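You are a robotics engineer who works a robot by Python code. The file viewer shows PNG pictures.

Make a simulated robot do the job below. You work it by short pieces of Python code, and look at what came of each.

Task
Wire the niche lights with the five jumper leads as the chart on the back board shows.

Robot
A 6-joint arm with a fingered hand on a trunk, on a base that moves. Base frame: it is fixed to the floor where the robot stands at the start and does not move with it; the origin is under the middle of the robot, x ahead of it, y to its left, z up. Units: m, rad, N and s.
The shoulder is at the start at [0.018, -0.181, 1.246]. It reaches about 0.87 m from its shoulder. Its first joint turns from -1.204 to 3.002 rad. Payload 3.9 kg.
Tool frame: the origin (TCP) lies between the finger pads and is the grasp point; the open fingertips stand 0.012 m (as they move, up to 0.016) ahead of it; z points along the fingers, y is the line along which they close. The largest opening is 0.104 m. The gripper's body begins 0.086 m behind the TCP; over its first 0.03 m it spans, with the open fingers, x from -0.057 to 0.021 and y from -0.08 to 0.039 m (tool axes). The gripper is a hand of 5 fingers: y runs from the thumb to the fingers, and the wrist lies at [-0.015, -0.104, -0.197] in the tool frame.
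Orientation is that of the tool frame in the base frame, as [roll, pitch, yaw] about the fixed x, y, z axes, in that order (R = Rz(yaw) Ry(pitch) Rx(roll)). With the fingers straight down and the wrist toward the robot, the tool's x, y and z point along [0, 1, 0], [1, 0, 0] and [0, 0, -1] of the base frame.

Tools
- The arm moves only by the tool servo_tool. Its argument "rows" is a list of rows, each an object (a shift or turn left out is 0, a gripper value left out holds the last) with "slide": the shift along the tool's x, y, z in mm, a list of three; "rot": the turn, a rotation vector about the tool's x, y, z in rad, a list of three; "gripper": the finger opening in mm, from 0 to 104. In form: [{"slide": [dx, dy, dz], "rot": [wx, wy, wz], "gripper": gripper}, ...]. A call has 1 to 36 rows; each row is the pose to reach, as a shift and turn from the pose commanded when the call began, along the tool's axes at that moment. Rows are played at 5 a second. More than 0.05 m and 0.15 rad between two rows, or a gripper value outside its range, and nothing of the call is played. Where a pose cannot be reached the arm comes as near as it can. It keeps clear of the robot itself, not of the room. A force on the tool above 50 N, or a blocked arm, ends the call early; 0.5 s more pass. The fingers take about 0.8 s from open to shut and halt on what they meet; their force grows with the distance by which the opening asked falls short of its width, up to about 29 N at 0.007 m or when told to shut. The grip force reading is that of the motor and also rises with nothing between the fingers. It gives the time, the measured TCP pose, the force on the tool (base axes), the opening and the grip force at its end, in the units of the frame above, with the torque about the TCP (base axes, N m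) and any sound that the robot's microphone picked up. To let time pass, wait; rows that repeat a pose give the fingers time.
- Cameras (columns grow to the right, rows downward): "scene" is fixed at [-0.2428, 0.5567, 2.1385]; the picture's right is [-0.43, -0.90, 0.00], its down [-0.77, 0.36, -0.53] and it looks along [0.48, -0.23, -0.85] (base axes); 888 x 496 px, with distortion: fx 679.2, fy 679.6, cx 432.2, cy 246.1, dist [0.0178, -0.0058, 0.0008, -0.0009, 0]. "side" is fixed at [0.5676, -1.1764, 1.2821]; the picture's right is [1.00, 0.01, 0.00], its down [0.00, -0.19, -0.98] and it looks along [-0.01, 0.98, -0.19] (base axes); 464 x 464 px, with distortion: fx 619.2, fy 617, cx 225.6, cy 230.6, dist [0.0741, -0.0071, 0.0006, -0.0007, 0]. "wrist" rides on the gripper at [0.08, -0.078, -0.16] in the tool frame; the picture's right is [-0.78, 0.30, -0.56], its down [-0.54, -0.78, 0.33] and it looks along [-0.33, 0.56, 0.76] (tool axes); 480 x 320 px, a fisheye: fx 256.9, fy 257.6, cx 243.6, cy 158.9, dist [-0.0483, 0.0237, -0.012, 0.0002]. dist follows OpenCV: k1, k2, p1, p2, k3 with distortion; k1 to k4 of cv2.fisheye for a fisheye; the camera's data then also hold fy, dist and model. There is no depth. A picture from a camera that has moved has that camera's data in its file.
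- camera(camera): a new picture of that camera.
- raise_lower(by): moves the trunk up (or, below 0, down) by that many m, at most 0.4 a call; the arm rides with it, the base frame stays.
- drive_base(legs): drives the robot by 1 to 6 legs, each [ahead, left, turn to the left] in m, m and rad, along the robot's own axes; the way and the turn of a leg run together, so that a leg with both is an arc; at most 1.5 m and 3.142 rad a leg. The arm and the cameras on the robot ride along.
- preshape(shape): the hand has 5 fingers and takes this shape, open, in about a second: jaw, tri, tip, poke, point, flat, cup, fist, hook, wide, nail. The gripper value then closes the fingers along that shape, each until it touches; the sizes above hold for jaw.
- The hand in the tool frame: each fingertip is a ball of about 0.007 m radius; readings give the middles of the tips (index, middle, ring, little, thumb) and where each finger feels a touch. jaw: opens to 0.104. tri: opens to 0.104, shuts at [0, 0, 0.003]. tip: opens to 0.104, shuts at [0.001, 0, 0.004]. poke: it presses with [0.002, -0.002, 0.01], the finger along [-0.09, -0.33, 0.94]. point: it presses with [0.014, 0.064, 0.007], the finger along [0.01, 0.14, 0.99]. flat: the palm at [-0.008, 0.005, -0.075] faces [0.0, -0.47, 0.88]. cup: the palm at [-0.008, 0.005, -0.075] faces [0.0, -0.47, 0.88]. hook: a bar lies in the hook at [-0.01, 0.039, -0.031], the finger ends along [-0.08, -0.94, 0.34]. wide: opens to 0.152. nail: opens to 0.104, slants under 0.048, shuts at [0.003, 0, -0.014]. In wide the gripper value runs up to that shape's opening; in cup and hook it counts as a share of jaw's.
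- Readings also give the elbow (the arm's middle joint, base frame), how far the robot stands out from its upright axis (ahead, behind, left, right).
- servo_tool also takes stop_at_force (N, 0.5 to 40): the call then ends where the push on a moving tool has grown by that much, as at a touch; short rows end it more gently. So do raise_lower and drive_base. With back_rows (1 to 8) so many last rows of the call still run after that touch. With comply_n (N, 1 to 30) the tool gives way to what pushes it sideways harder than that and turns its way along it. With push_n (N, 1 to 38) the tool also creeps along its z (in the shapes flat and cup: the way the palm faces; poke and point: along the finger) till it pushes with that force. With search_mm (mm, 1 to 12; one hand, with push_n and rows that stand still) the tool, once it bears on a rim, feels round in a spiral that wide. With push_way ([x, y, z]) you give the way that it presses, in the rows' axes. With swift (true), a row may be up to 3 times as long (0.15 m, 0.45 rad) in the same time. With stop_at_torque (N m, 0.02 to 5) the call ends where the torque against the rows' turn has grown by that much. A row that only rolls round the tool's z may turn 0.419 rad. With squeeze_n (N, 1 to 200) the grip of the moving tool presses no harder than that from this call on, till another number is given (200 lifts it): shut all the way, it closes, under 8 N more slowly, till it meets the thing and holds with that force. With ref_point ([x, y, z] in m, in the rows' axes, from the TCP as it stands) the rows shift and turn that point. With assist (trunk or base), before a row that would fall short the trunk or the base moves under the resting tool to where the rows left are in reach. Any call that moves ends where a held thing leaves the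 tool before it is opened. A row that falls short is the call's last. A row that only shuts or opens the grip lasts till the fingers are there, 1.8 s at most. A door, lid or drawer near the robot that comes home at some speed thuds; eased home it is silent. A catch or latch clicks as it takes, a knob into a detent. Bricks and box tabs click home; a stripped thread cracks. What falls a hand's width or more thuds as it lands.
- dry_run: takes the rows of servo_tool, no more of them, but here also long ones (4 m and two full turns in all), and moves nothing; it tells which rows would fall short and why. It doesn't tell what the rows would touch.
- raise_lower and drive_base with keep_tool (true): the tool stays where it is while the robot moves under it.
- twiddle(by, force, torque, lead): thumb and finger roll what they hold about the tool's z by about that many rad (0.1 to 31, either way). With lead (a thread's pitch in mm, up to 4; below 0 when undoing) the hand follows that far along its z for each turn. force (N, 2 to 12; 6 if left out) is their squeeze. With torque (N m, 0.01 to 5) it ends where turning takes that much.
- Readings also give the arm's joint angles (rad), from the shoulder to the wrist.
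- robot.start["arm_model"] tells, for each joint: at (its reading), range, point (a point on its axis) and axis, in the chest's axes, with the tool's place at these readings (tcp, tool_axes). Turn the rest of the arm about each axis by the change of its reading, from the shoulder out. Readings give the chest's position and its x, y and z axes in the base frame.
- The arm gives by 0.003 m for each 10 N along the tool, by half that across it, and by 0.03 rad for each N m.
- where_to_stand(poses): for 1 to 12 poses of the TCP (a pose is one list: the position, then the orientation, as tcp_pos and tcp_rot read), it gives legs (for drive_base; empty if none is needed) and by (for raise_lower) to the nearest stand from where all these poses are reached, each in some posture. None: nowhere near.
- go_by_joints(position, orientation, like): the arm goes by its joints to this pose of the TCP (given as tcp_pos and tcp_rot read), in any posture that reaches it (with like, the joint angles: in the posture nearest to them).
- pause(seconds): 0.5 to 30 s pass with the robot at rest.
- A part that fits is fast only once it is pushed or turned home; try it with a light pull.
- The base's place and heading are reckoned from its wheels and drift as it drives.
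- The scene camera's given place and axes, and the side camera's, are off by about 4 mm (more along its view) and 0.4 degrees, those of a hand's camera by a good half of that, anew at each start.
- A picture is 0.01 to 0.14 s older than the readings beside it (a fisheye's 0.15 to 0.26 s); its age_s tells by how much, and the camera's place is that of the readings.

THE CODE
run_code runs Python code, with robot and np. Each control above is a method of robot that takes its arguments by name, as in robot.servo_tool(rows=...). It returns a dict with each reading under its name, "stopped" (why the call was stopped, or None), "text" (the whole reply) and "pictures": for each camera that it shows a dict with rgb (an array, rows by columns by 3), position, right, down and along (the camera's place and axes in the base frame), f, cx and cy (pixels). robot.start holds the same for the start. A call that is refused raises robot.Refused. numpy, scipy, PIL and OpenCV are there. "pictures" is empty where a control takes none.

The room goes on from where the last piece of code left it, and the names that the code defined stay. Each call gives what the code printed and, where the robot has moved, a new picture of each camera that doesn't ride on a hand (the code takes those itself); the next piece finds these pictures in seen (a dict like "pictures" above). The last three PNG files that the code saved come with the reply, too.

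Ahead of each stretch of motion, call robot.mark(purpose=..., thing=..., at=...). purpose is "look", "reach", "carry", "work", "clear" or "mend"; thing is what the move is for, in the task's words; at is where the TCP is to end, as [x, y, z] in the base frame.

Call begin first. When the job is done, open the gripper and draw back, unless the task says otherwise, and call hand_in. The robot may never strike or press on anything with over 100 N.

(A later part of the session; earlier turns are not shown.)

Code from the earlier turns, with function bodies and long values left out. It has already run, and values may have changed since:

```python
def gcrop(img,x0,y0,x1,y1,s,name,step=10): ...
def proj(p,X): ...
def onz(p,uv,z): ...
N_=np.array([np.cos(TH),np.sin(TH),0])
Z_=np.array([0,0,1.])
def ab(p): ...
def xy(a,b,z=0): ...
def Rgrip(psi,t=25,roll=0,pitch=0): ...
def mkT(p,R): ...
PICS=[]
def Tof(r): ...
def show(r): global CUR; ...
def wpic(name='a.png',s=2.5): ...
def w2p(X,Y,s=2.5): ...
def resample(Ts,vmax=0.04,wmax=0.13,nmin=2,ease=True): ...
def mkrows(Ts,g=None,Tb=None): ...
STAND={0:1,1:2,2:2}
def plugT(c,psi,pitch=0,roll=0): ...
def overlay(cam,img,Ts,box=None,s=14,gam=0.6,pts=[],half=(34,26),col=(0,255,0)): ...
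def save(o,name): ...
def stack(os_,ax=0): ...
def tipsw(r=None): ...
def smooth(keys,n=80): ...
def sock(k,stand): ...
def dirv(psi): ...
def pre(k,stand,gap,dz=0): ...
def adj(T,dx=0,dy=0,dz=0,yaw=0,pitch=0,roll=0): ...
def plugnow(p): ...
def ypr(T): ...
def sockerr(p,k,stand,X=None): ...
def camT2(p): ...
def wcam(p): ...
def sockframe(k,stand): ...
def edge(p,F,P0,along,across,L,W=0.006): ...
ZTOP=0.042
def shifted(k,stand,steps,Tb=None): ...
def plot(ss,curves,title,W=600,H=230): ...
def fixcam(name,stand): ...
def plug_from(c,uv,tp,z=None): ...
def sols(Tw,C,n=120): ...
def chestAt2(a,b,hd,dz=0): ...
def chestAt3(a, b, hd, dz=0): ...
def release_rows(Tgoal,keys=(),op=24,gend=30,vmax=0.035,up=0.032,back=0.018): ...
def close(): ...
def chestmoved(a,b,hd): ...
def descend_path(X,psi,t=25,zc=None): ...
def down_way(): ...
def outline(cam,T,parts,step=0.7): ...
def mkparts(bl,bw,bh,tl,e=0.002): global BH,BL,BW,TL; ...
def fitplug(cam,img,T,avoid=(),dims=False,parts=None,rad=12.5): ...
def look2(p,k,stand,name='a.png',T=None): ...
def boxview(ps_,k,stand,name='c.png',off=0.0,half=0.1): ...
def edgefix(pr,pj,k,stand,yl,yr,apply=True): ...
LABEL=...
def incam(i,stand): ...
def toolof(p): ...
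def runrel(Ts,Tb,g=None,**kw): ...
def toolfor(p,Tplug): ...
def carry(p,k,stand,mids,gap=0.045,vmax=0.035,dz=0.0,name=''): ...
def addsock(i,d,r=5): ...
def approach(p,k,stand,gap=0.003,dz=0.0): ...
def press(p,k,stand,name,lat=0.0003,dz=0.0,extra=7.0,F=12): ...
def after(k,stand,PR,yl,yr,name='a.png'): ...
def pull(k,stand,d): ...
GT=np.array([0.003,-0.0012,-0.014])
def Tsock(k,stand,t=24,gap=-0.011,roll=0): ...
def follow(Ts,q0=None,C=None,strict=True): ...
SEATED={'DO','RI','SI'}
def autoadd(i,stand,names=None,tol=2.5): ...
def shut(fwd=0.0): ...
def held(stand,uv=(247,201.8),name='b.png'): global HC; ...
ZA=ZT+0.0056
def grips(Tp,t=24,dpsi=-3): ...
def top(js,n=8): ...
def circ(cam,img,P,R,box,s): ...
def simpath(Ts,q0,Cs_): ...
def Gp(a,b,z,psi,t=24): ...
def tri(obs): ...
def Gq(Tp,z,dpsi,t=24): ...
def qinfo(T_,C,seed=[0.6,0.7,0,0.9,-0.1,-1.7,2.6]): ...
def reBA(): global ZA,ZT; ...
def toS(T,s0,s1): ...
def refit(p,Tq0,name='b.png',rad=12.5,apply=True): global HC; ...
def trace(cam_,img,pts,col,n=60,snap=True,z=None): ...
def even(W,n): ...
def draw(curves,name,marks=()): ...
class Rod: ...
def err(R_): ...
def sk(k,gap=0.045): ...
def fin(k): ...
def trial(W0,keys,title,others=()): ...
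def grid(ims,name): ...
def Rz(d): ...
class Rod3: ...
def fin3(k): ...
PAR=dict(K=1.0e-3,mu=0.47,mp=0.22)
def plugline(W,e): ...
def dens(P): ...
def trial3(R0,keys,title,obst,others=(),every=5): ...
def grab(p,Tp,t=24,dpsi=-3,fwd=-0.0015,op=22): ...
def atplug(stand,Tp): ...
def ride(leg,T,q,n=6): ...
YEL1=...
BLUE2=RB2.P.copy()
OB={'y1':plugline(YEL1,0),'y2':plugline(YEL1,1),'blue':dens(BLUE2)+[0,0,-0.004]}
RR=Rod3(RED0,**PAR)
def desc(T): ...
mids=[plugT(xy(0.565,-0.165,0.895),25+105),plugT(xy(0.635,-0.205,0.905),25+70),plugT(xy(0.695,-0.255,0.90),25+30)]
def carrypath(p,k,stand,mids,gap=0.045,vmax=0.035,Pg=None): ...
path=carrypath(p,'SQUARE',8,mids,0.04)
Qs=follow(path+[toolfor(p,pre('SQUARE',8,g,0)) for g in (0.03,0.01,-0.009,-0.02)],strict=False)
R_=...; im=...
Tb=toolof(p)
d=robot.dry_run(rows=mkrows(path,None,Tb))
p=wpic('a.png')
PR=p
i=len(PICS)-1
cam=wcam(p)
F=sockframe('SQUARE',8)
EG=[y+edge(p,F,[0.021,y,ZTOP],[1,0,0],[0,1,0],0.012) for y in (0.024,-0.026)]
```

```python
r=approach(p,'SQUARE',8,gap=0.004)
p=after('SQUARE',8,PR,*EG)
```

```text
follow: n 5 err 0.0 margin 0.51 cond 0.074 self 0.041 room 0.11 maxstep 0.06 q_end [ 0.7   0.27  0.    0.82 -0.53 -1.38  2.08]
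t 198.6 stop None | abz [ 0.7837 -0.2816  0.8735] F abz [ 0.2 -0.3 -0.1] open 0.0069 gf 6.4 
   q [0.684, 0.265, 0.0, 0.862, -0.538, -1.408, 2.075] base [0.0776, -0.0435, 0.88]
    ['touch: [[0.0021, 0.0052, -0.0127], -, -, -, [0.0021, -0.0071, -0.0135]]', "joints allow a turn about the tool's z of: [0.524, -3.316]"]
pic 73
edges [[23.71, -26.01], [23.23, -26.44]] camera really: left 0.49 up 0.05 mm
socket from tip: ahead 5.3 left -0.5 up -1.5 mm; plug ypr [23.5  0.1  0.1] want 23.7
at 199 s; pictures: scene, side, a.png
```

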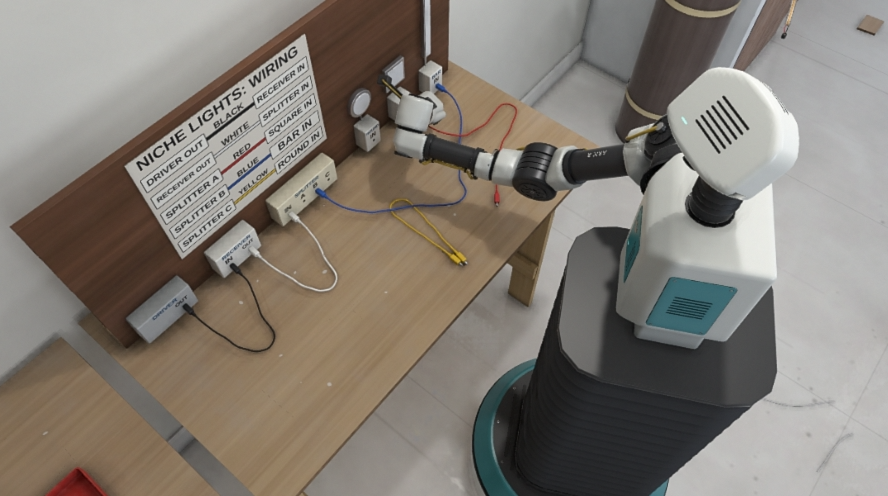

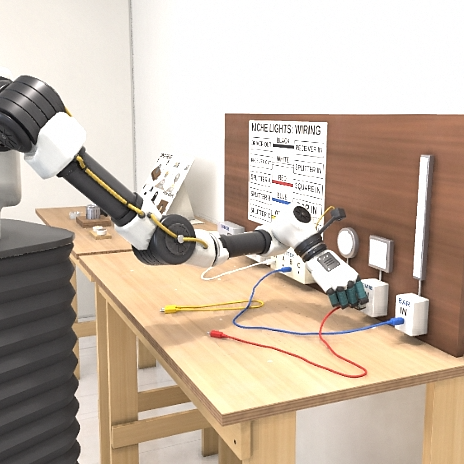

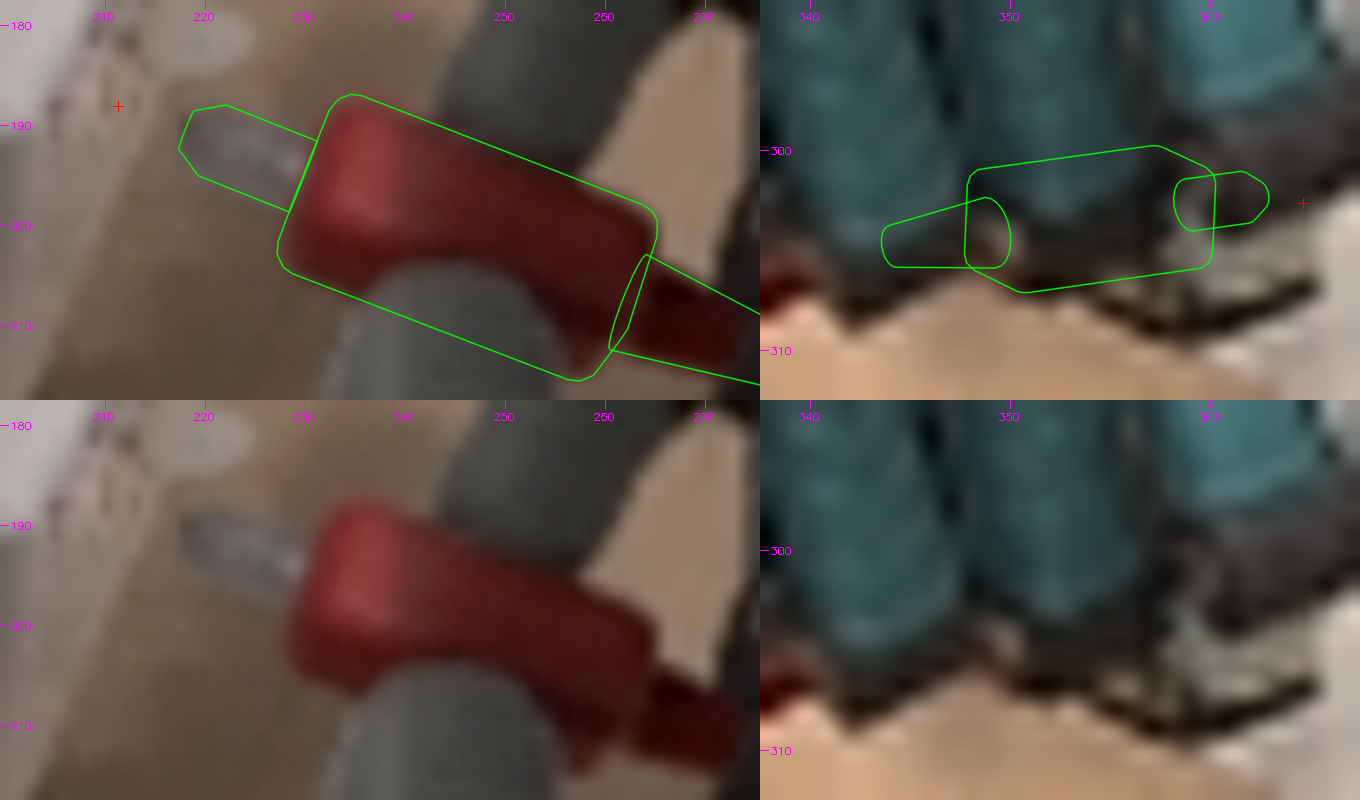

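```python
r=press(p,'SQUARE',8,"red lead's first plug",lat=0.0002,dz=0.0007,extra=8.5,F=19)
p2=wpic(None);STAND[len(PICS)-1]=8;sockerr(p2,'SQUARE',8);look2(p2,'SQUARE',8)
```

```text
t 201.1 stop None | abz [ 0.8033 -0.2837  0.8732] F abz [-11.   -0.6  -0.4] open 0.0066 gf 20.1 
   q [0.791, 0.265, 0.0, 0.658, -0.567, -1.319, 2.107] base [0.0776, -0.0435, 0.88]
    ['touch: [[0.0009, 0.0048, -0.0088], -, -, -, [-0.0027, -0.0068, -0.0102]]', "joints allow a turn about the tool's z of: [0.349, -2.967]"]
pic 74
socket from tip: ahead -13.5 left 2.2 up -0.5 mm; plug ypr [23.4 -0.1 -0.2] want 23.7
at 202 s; pictures: scene, side, a.png
```

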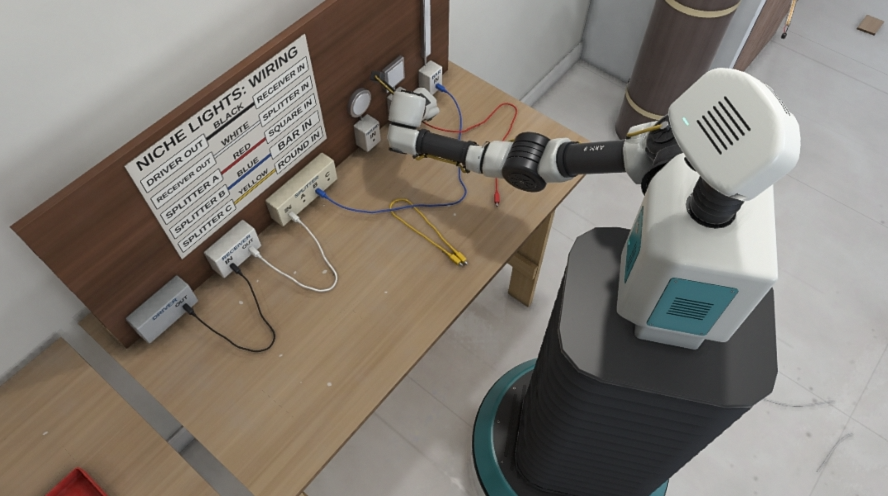

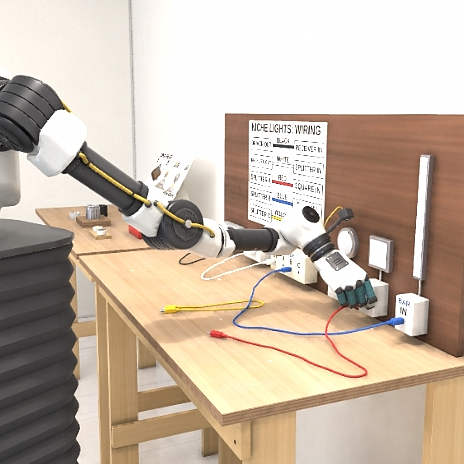

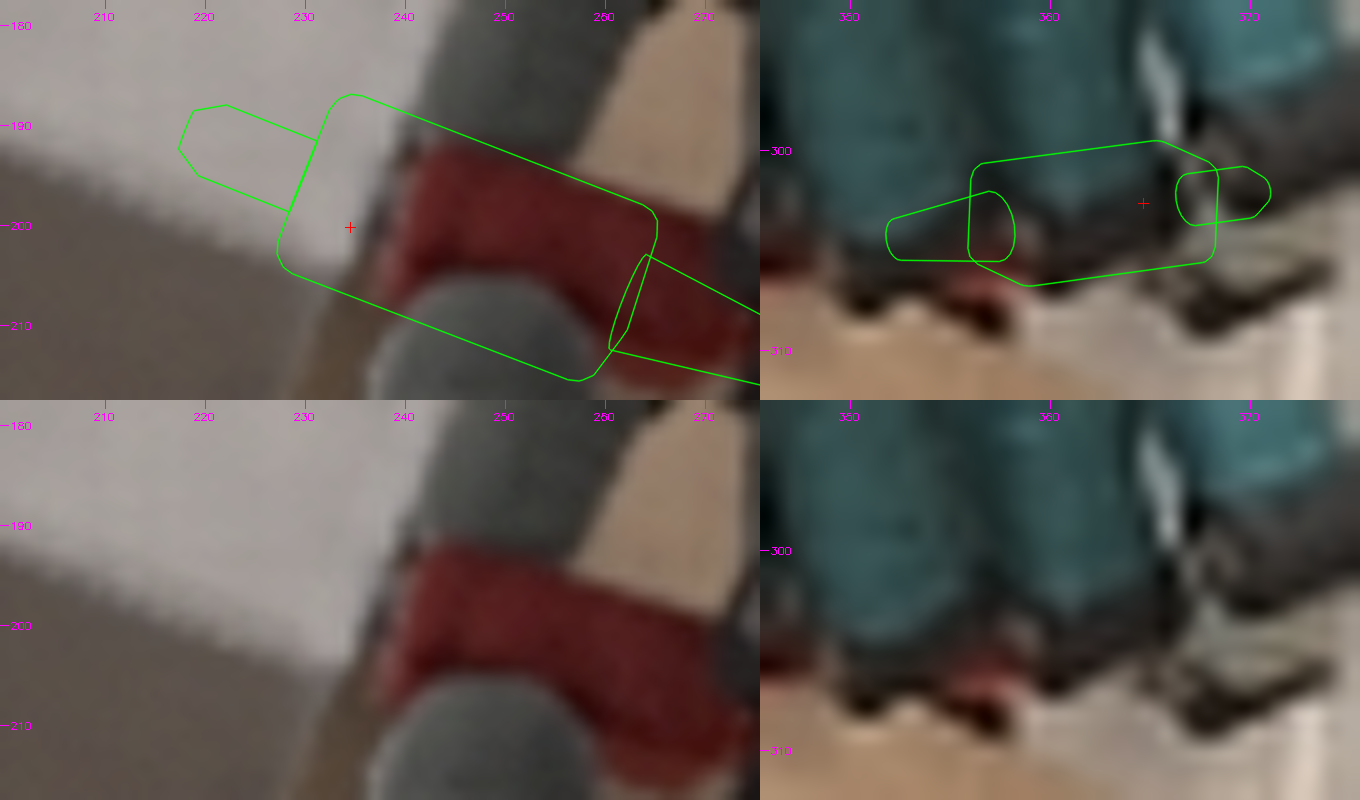

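```python
print(r['text'][:700])
edgefix(PR,p2,'SQUARE',8,*EG)
cam=wcam(p2);outs=[]
X_,psi_=sock('SQUARE',8)
for gap,pit in ((-0.005,0),):
    Tq=pre('SQUARE',8,gap)
    outs.append(overlay(cam,p2['rgb'],[Tq],(215,165,300,235),9,gam=.7,pts=list(tipsw()[[0,4]])+[X_]))
outs.append(gcrop((255*(p2['rgb']/255.)**.65).astype(np.uint8),215,165,300,235,9,None))
save(stack(outs,1),'a.png')
cd8=fixcam('side',8)
save(stack([overlay(cd8,p2['side'],[Tq],(325,285,385,325),12,gam=1.0),gcrop(p['side'],325,285,385,325,12,None)],1),'b.png')
print((tipsw()[[0,4]]-X_)@np.array([dirv(psi_),dirv(psi_+90),Z_]).T)
```

```text
time_s: 201.1
tcp_pos: [0.8479, 0.0824, 0.8732]
tcp_rot: [3.139, -0.417, 0.424]
wrist_force: [-9.7, -5.2, -0.4]
wrist_torque: [0.06, -0.13, -0.04]
opening: 0.0066
gripper_force: 20.1
shape: nail
fingertips: [[0.0049, 0.0098, -0.0133], [-0.0089, -0.0021, -0.058], [-0.025, -0.0038, -0.066], [-0.0368, -0.0046, -0.0703], [0.0, -0.0124, -0.0147]]
touch: [[0.0009, 0.0048, -0.0088], -, -, -, [-0.0027, -0.0068, -0.0102]]
joint angles: [0.791, 0.265, 0.0, 0.658, -0.567, -1.319, 2.107]
elbow: [0.4521, -0.007, 1.0706]
joints allow a turn about the tool's z of: [0.349, -2.967]
trunk travel left (down, up): [-0.381, 0.076]
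robot x, y, heading: [0.0776, -0.0435, 0.88]
stands out: [0.601, 0.316, 0.286, 0.5
edges [[23.71, -26.01], [22.36, -27.7]] camera really: left 0.99 up -0.84 mm
[[-0.0075 -0.0123  0.0043]
 [-0.0128  0.0098  0.0036]]
at 202 s; pictures: a.png, b.png
```

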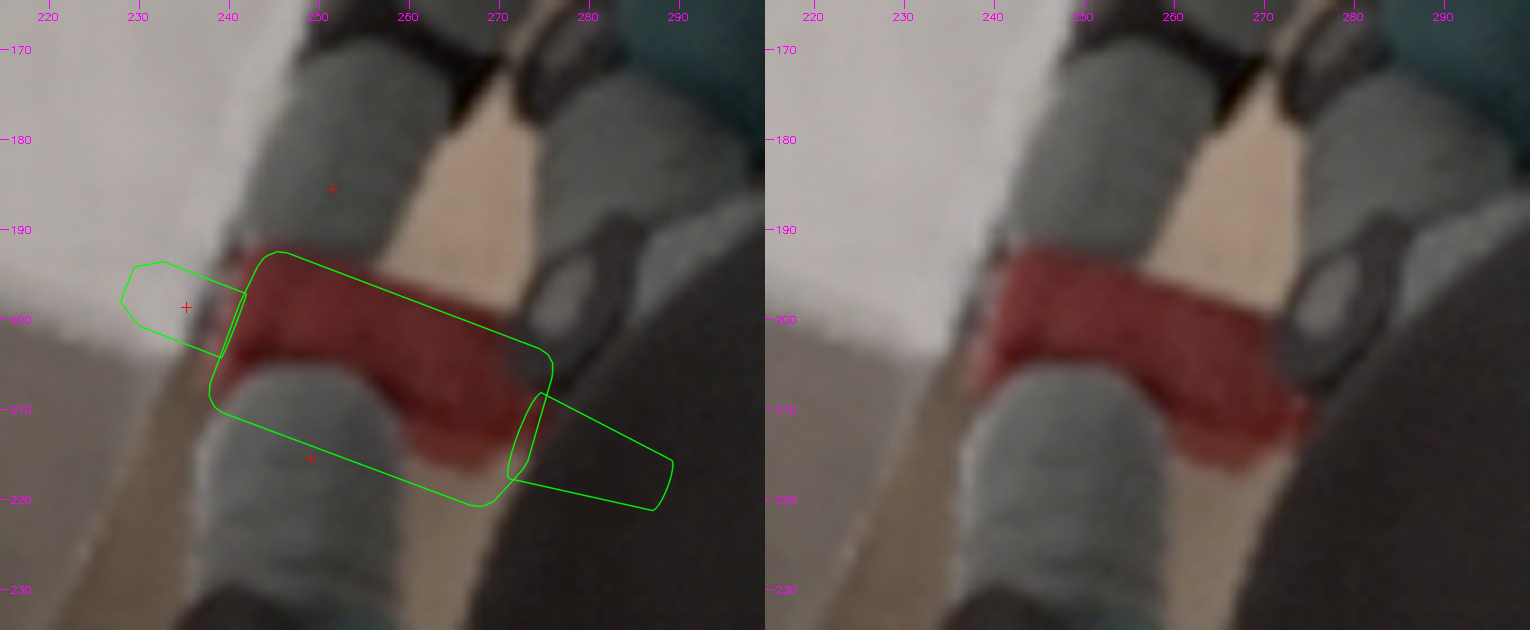

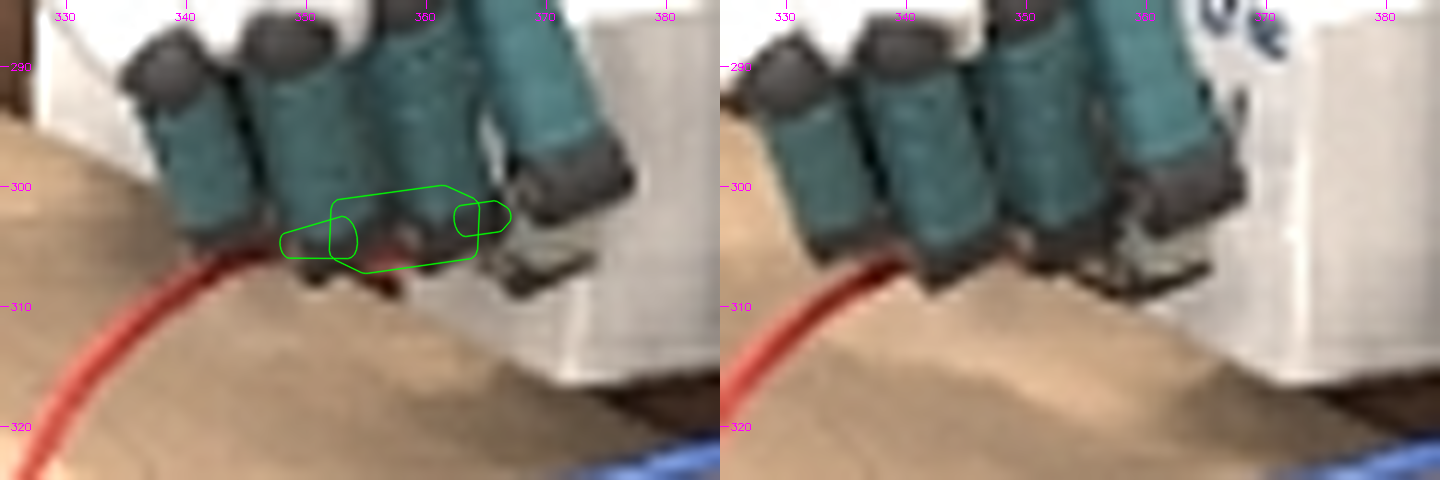

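```python
Tn=Tof(CUR);Xc=pre('SQUARE',8,-0.005)[:3,3]
def shiftrot(T,back,dyaw,left=0.0,up=0.0,about=None):
    about=(T@np.r_[GT,1])[:3] if about is None else about
    R=Rz(dyaw);return mkT(about+R@(T[:3,3]-about)+(-back*dirv(psi_)+left*dirv(psi_+90)+up*Z_)/1000,R@T[:3,:3])
pth=[shiftrot(Tn,2.5,0),shiftrot(Tn,4.3,0),shiftrot(Tn,4.3,0),shiftrot(Tn,4.3,0),shiftrot(Tn,8,-1.8,0.2),shiftrot(Tn,11.5,-3.6,0.3),shiftrot(Tn,13.0,-4.3,0.3)]
rows=mkrows(pth)
for r_ in rows[2:]: r_['gripper']=14.0
robot.mark(purpose="mend",thing="red lead's first plug, slid back in the fingers at SQUARE IN",at=[float(x) for x in pth[-1][:3,3]])
r=robot.servo_tool(rows=rows);show(r)
p=wpic(None);STAND[len(PICS)-1]=8;edgefix(PR,p,'SQUARE',8,*EG);cam=wcam(p)
Tq=pre('SQUARE',8,-0.005)
save(stack([overlay(cam,p['rgb'],[Tq],(205,165,290,235),9,gam=.7,pts=list(tipsw()[[0,4]])+[X_]),gcrop((255*(p['rgb']/255.)**.65).astype(np.uint8),205,165,290,235,9,None)],1),'a.png')
save(overlay(cd8,robot.camera(camera='side')['pictures']['side']['rgb'],[Tq],(325,285,385,325),14,gam=1.0),'b.png')
print((tipsw()[[0,4]]-X_)@np.array([dirv(psi_),dirv(psi_+90),Z_]).T)
```

```text
t 204.0 stop None | abz [ 0.7944 -0.2822  0.8739] F abz [-0.2  0.3  0.1] open 0.0146 gf 0.0 
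   q [0.777, 0.255, 0.0, 0.696, -0.572, -1.389, 2.152] base [0.0776, -0.0435, 0.88]
    ["joints allow a turn about the tool's z of: [0.349, -3.316]"]
pic 75
edges [[23.71, -26.01], [23.27, -26.74]] camera really: left 0.19 up -0.64 mm
[[-0.0191 -0.0162  0.0039]
 [-0.0197  0.0148  0.0052]]
at 204 s; pictures: scene, side, a.png, b.png
```

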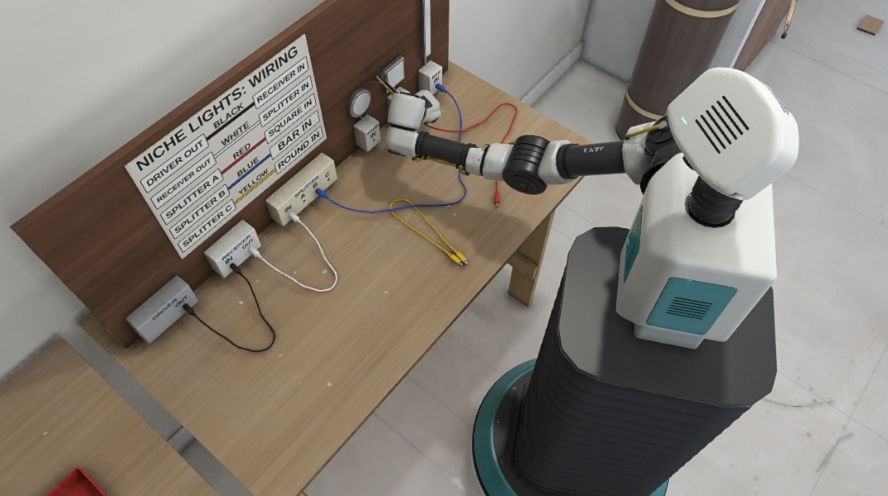

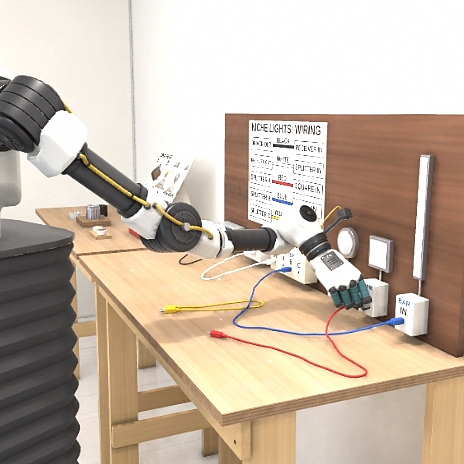

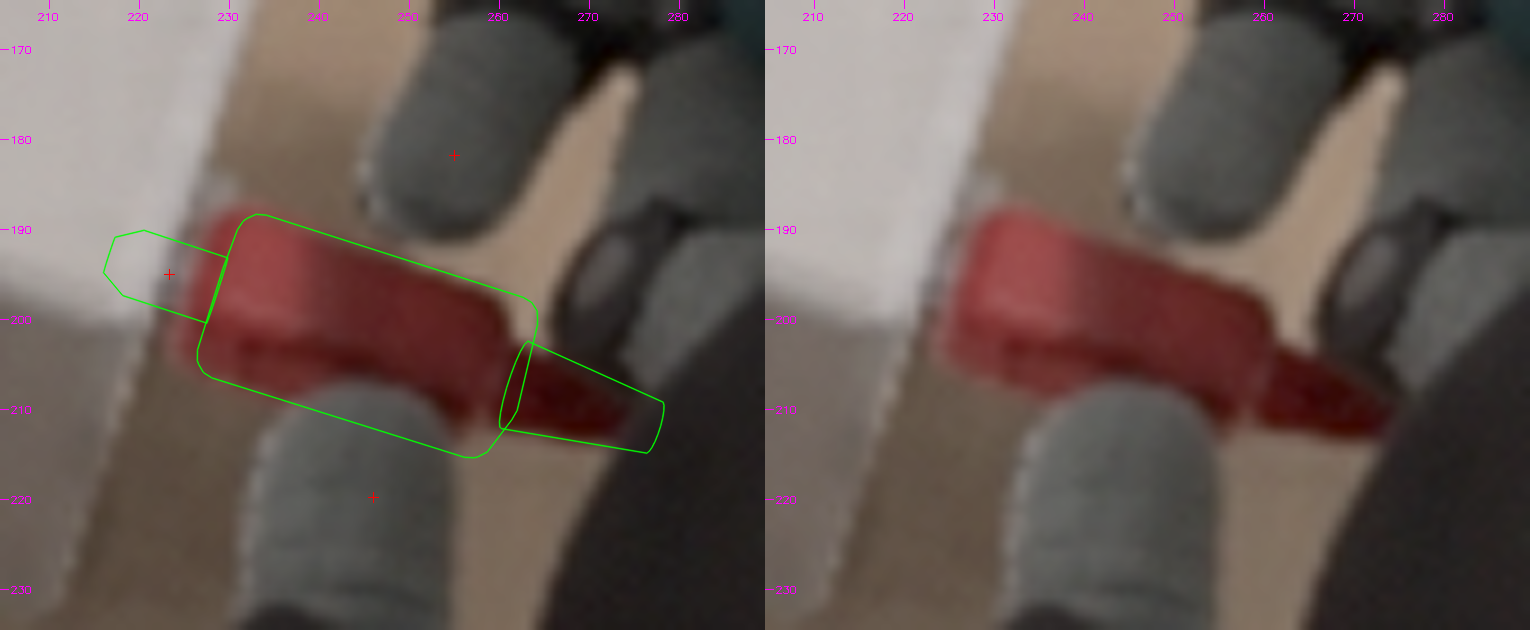

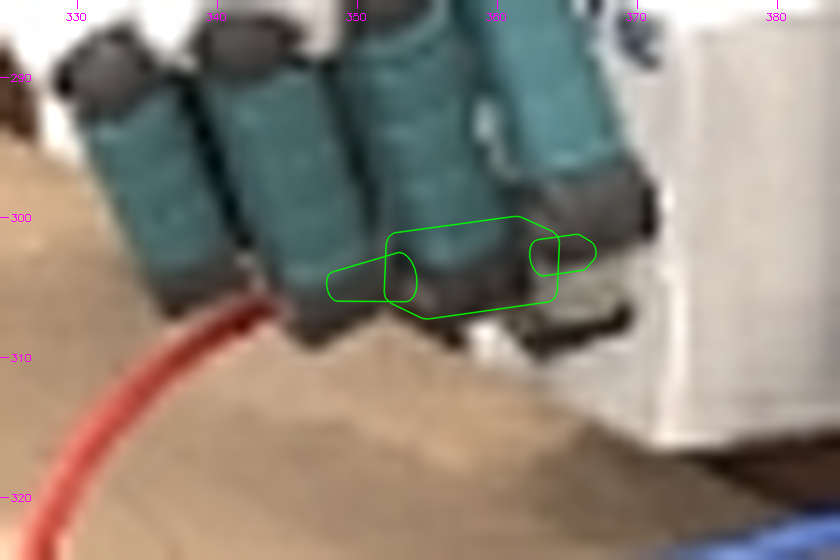

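```python
Tn=Tof(CUR)
pth=[Tn,Tn]+shifted('SQUARE',8,[(x,0,-0.4) for x in (1.5,3,4.5,6,7.5,9,10.3)])
rows=mkrows(pth)
for r_ in rows: r_['gripper']=0.0
robot.mark(purpose="work",thing="red lead's first plug into "+LABEL['SQUARE'],at=[float(x) for x in Tn[:3,3]+0.004*N_])
r=robot.servo_tool(rows=rows,squeeze_n=20,stop_at_force=19);show(r)
p3=wpic(None);STAND[len(PICS)-1]=8;look2(p3,'SQUARE',8,T=pre('SQUARE',8,-0.009))
```

```text
t 207.0 stop None | abz [ 0.7979 -0.283   0.8727] F abz [-14.5   0.    0.3] open 0.0066 gf 19.6 
   q [0.826, 0.255, 0.0, 0.6, -0.585, -1.351, 2.173] base [0.0775, -0.0435, 0.88]
    ['touch: [[0.0014, 0.0047, -0.009], -, -, -, [-0.0028, -0.0061, -0.0101]]', "joints allow a turn about the tool's z of: [0.175, -3.142]", 'heard: snap']
pic 76
at 207 s; pictures: scene, side, a.png
```

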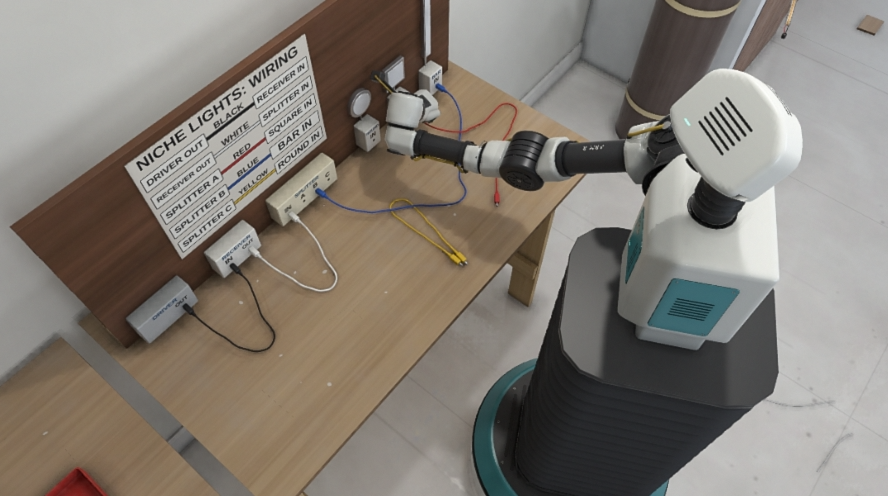

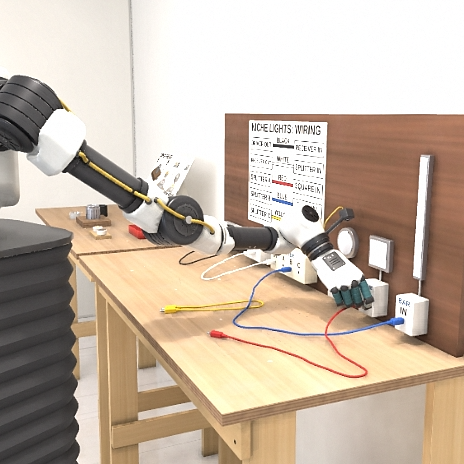

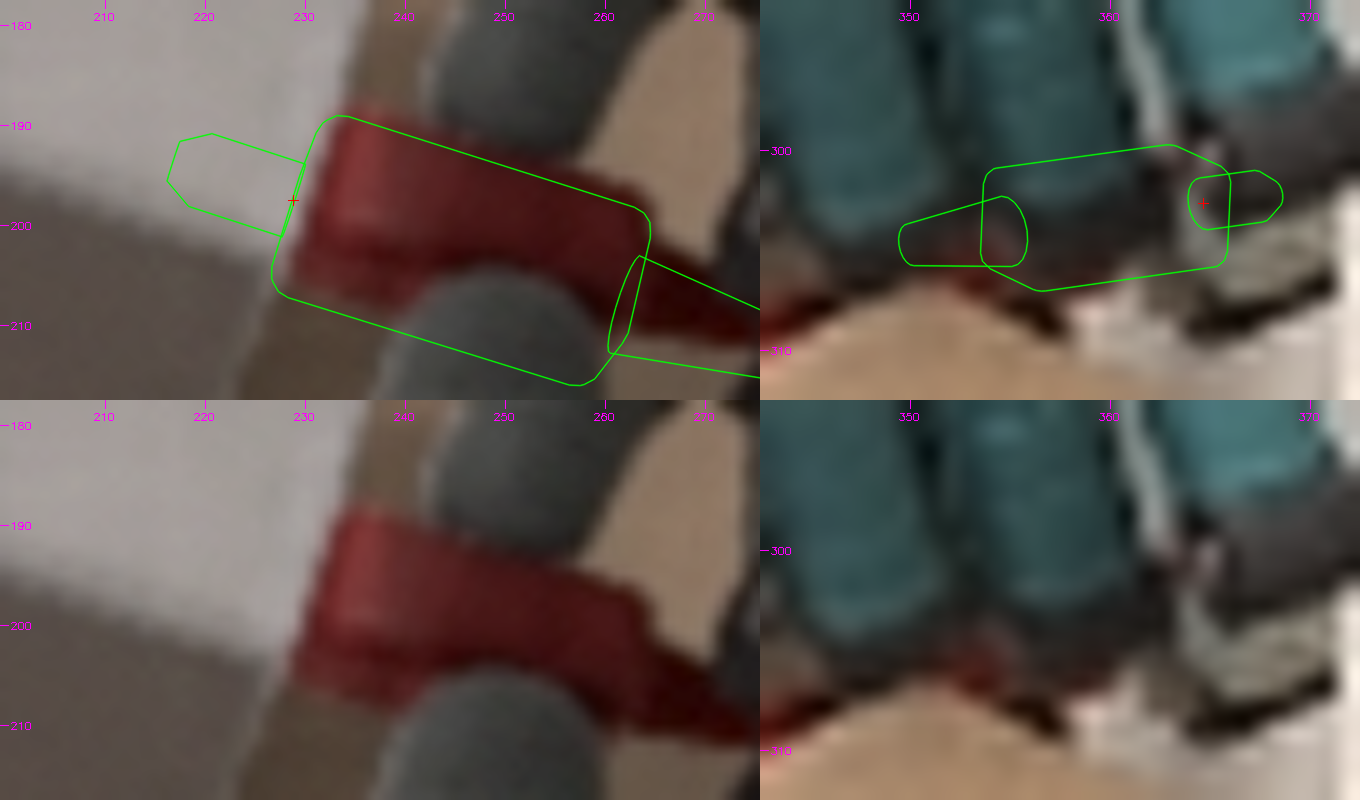

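```python
r=pull('SQUARE',8,10.6)
p4=wpic(None);STAND[len(PICS)-1]=8;look2(p4,'SQUARE',8,T=pre('SQUARE',8,-0.009))
sc=seen['scene']['rgb'];cs8=fixcam('scene',8);cd8=fixcam('side',8)
X_,ps_=plug_from(cs8,(497.5,198),(497,205.5));Tr2=fitplug(cs8,sc,plugT(X_,ps_));print(ab(Tr2[:3,3]),ypr(Tr2))
save(stack([overlay(cs8,sc,[Tr2],(478,180,518,215),14,gam=1),overlay(cd8,seen['side']['rgb'],[Tr2],(200,316,240,351),14,gam=1)],1),'b.png')
```

```text
t 207.9 stop None | abz [ 0.7977 -0.2814  0.8731] F abz [4.6 0.3 0.4] open 0.0063 gf 20.1 
   q [0.784, 0.253, 0.0, 0.681, -0.585, -1.379, 2.162] base [0.0779, -0.0433, 0.88]
    ['touch: [[0.0012, 0.0055, -0.0099], -, -, -, [0.0002, -0.0071, -0.0104]]', "joints allow a turn about the tool's z of: [0.349, -3.316]"]
   end err mm [10.4  1.4  0.4] deg [-0.06  0.57 -0.26]
pic 77
fit [-0.8  -2.52  2.61] -0.2536
[ 0.4898 -0.2295  0.8439] [152.5  -0.    0. ]
at 208 s; pictures: scene, side, a.png, b.png
```

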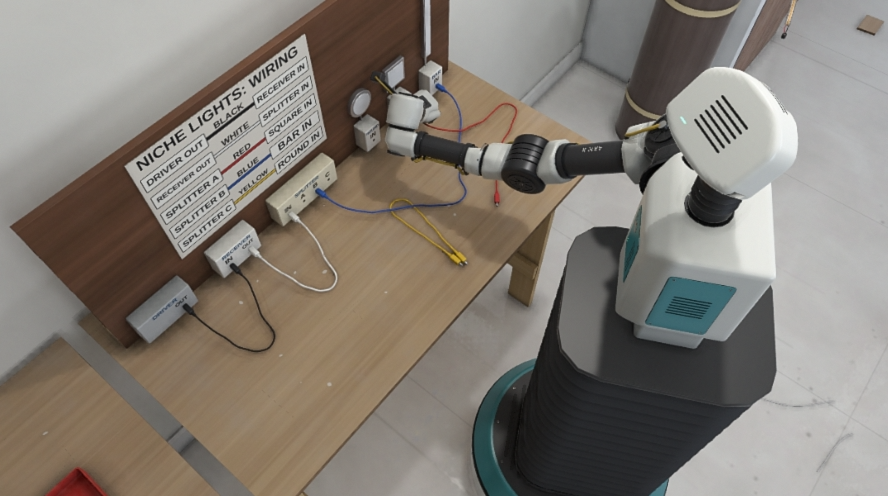

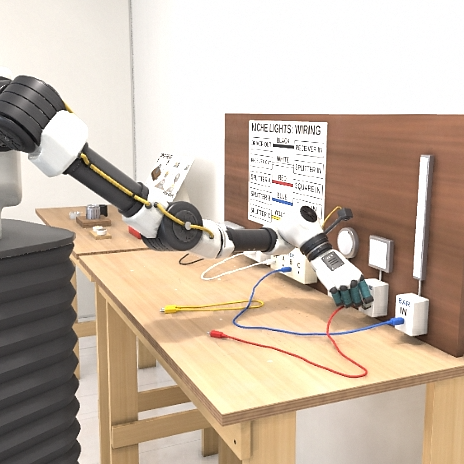

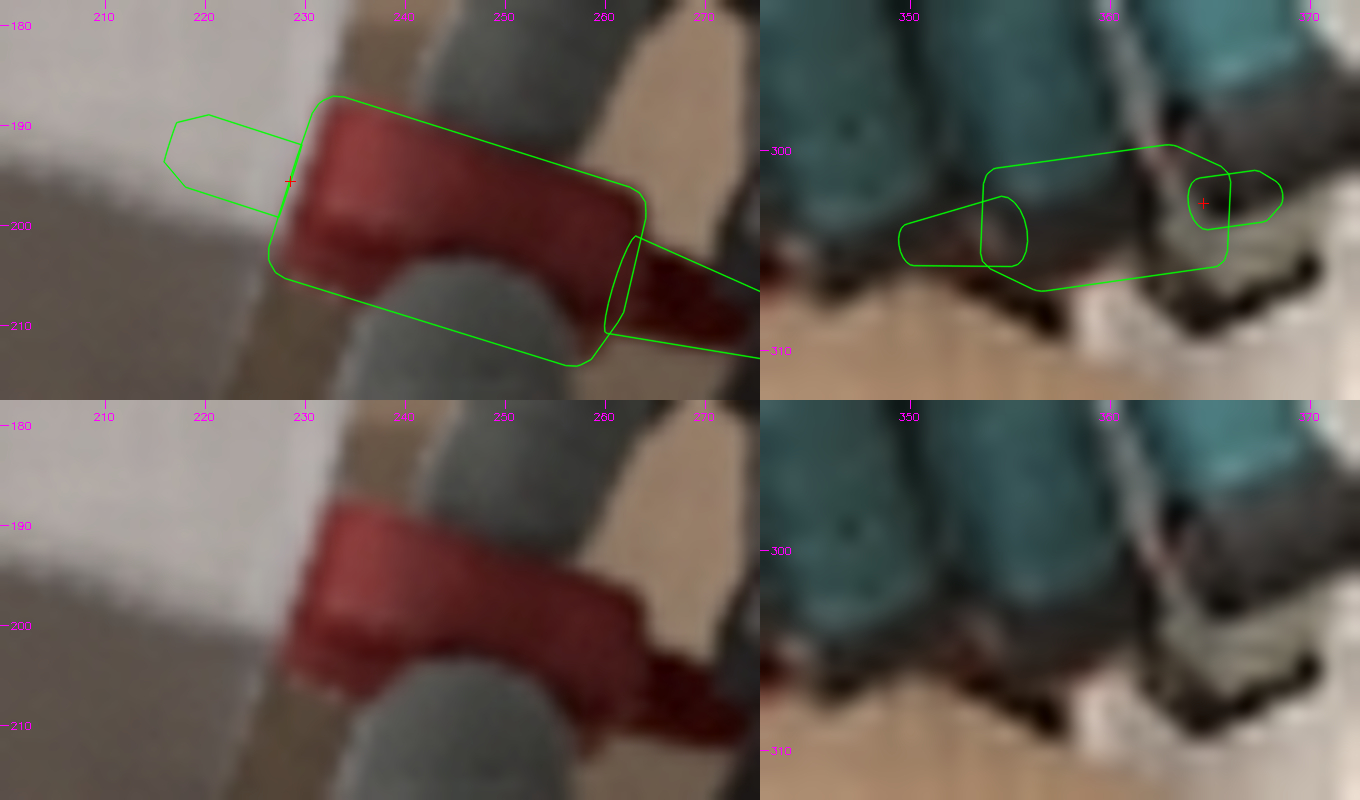

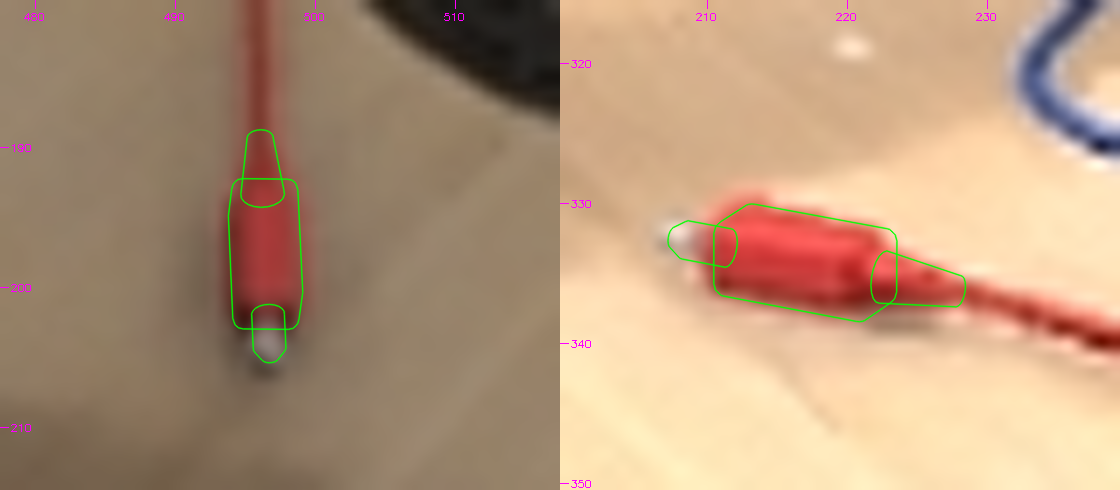

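```python
SEATED.add('SQUARE')
cam=wcam(p4);Pq=pre('SQUARE',8,-0.009)
def inplug(X): return ((np.linalg.inv(Pq)@np.r_[X,1])[:3]*1000).round(1)
def ray(cam_,uv):
    d=onz(cam_,uv,0.5)-cam_['position'];return d/np.linalg.norm(d)
for n_,uw,us in (('DIP',(263.5,166.7),(366,306)),('PIP',(281.5,142.7),(367.5,299.5)),('mid PIP',(288,166),(357.5,303.5))):
    print(n_,inplug(tri([(cam,uw),(cd8,us)])))
print('tips',[inplug(x) for x in tipsw()[[0,4]]])
# thumb joint from the picture taken from the front (pic 53)
P53=PICS[53];c53=wcam(P53);cd6=fixcam('side',6);T53=toolof(P53);Tg53=T53@mkT([0.003,-0.0015,-0.0105],Rgrip(0,24).T)
for n_,uw,us in (('thumb IP',w2p(590,650),(299.5,288)),('thumb tip',w2p(600,578),(297.5,291.5)),('DIP',w2p(672,390),(283,298.5)),('index tip',w2p(648,432),(288,298.5))):
    print(n_,((np.linalg.inv(Tg53)@np.r_[tri([(c53,uw),(cd6,us)]),1])[:3]*1000).round(1))
RS1=R_.copy();RS1.fix();x2=RS1.P[0];h2=RS1.head(0)
im1,RA=trial3(RS1,[(x2[0],x2[1],0.03,h2),(0.58,-0.17,0.07,95),(0.67,-0.17,0.09,45),(0.72,-0.12,0.09,5),(0.735,0.07,0.08,0)]+fin3('A'),'r2',OB,[BLUE2[:,:2],YEL1]);RED2=RA.P.copy()
YEL2=YEL1.copy();s_=np.clip(1-np.arange(400)/190,0,1);YEL2[:,1]+=0.04*s_**1.3
RY=Rod3(YEL2,n=28,**PAR);ims=[im1];OB2={'r2':plugline(RS1.P[:,:2].repeat(8,0),0)}
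for title,keys in (('y a',[(0.465,0.02,0.03,170),(0.50,0.05,0.06,110),(0.62,-0.03,0.06,45)]),
                   ('y b',[(0.465,0.02,0.03,170),(0.46,0.08,0.05,110),(0.52,0.10,0.06,50),(0.62,0.02,0.06,5),(0.70,-0.10,0.06,-10)]),
                   ('y c',[(0.465,0.02,0.03,170),(0.47,0.04,0.08,110),(0.55,0.03,0.12,40),(0.68,-0.08,0.09,0)])):
    ims.append(trial3(RY,keys+fin3('ROUND'),title,OB2,[BLUE2[:,:2],RED2[:,:2],RS1.P[:,:2]])[0])
grid(ims,'a.png')
```

```text
Traceback (most recent call last):
  File "code3", line 34, in onz
    d=ray(p,uv);return p['position']+d*(z-p['position'][2])/d[2]
  File "code161", line 5, in ray
    d=onz(cam_,uv,0.5)-cam_['position'];return d/np.linalg.norm(d)
      ~~~^^^^^^^^^^^^^
  File "code3", line 34, in onz
    d=ray(p,uv);return p['position']+d*(z-p['position'][2])/d[2]
  File "code161", line 5, in ray
    d=onz(cam_,uv,0.5)-cam_['position'];return d/np.linalg.norm(d)
      ~~~^^^^^^^^^^^^^
RecursionError: maximum recursion depth exceeded
at 208 s; pictures: none, as the robot has not moved
```

```python
import linecache,ast
found=[]
for fn in list(linecache.cache):
    if fn.startswith('code') and fn!='code161':
        src=''.join(linecache.getlines(fn))
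        try: tr_=ast.parse(src)
        except Exception: continue
        for nd in tr_.body:
            if isinstance(nd,ast.FunctionDef) and nd.name in ('ray','tri','draw','trace','even','err','grid','top','circ','desc','dens','ride','fin','sk','trial','grips','refit','inplug'): found.append((fn,nd.name,ast.get_source_segment(src,nd)))
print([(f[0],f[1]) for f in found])
src=[f for f in found if f[1]=='ray'][-1][2];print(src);exec(src,globals())
print(onz(cs8,(497,198),ZA),Tr2[:3,3])
```

```text
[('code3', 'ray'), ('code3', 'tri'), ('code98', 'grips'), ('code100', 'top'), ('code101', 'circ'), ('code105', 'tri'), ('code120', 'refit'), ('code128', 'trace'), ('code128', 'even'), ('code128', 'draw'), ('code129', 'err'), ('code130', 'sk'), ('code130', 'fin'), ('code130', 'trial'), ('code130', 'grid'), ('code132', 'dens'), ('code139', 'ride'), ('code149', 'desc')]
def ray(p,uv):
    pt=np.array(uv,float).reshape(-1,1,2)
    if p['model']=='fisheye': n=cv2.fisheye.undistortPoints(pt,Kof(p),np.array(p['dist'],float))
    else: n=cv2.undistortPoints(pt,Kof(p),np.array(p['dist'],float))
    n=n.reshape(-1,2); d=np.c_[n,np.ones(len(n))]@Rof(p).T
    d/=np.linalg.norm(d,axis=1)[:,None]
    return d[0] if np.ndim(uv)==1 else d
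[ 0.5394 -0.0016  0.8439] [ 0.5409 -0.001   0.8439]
at 208 s; pictures: none, as the robot has not moved
```

```python
tri2=tri
src=[f for f in found if f[:2]==('code3','tri')][0][2];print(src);exec(src,globals())
cam=wcam(p4);Pq=pre('SQUARE',8,-0.009)
for n_,uw,us in (('DIP',(263.5,166.7),(366,306)),('PIP',(281.5,142.7),(367.5,299.5)),('mid PIP',(288,166),(357.5,303.5))):
    print(n_,inplug(tri2([(cam,uw),(cd8,us)])))
print('tips',[inplug(x) for x in tipsw()[[0,4]]])
P53=PICS[53];c53=wcam(P53);cd6=fixcam('side',6);T53=toolof(P53);Tg53=T53@mkT([0.003,-0.0015,-0.0105],Rgrip(0,24).T)
for n_,uw,us in (('thumb IP',w2p(590,650),(299.5,288)),('thumb tip',w2p(600,578),(297.5,291.5)),('DIP',w2p(672,390),(283,298.5)),('index tip',w2p(648,432),(288,298.5))):
    print(n_,((np.linalg.inv(Tg53)@np.r_[tri2([(c53,uw),(cd6,us)]),1])[:3]*1000).round(1))
RS1=R_.copy();RS1.fix();x2=RS1.P[0];h2=RS1.head(0)
im1,RA=trial3(RS1,[(x2[0],x2[1],0.03,h2),(0.58,-0.17,0.07,95),(0.67,-0.17,0.09,45),(0.72,-0.12,0.09,5),(0.735,0.07,0.08,0)]+fin3('A'),'r2',OB,[BLUE2[:,:2],YEL1]);RED2=RA.P.copy()
YEL2=YEL1.copy();s_=np.clip(1-np.arange(400)/190,0,1);YEL2[:,1]+=0.04*s_**1.3
RY=Rod3(YEL2,n=28,**PAR);ims=[im1];OB2={'r2':plugline(RS1.P[:,:2].repeat(8,0),0)}
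for title,keys in (('y a',[(0.465,0.02,0.03,170),(0.50,0.05,0.06,110),(0.62,-0.03,0.06,45)]),
                   ('y b',[(0.465,0.02,0.03,170),(0.46,0.08,0.05,110),(0.52,0.10,0.06,50),(0.62,0.02,0.06,5),(0.70,-0.10,0.06,-10)]),
                   ('y c',[(0.465,0.02,0.03,170),(0.47,0.04,0.08,110),(0.55,0.03,0.12,40),(0.68,-0.08,0.09,0)])):
    ims.append(trial3(RY,keys+fin3('ROUND'),title,OB2,[BLUE2[:,:2],RED2[:,:2],RS1.P[:,:2]])[0])
grid(ims,'a.png')
```

```text
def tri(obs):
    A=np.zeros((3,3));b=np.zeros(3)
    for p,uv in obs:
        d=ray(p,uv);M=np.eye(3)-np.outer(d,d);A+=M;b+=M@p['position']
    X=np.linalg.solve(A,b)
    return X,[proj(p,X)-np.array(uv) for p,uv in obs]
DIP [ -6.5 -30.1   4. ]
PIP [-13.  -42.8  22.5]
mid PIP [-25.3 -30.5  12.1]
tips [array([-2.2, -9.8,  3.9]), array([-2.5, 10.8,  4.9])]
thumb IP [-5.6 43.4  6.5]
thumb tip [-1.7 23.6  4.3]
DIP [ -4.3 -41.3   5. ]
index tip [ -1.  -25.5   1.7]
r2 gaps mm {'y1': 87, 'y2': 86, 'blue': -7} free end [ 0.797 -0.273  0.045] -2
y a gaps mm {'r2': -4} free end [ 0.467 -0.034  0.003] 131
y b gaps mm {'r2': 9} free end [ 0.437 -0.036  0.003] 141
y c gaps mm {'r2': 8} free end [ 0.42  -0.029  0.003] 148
at 208 s; pictures: a.png
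```

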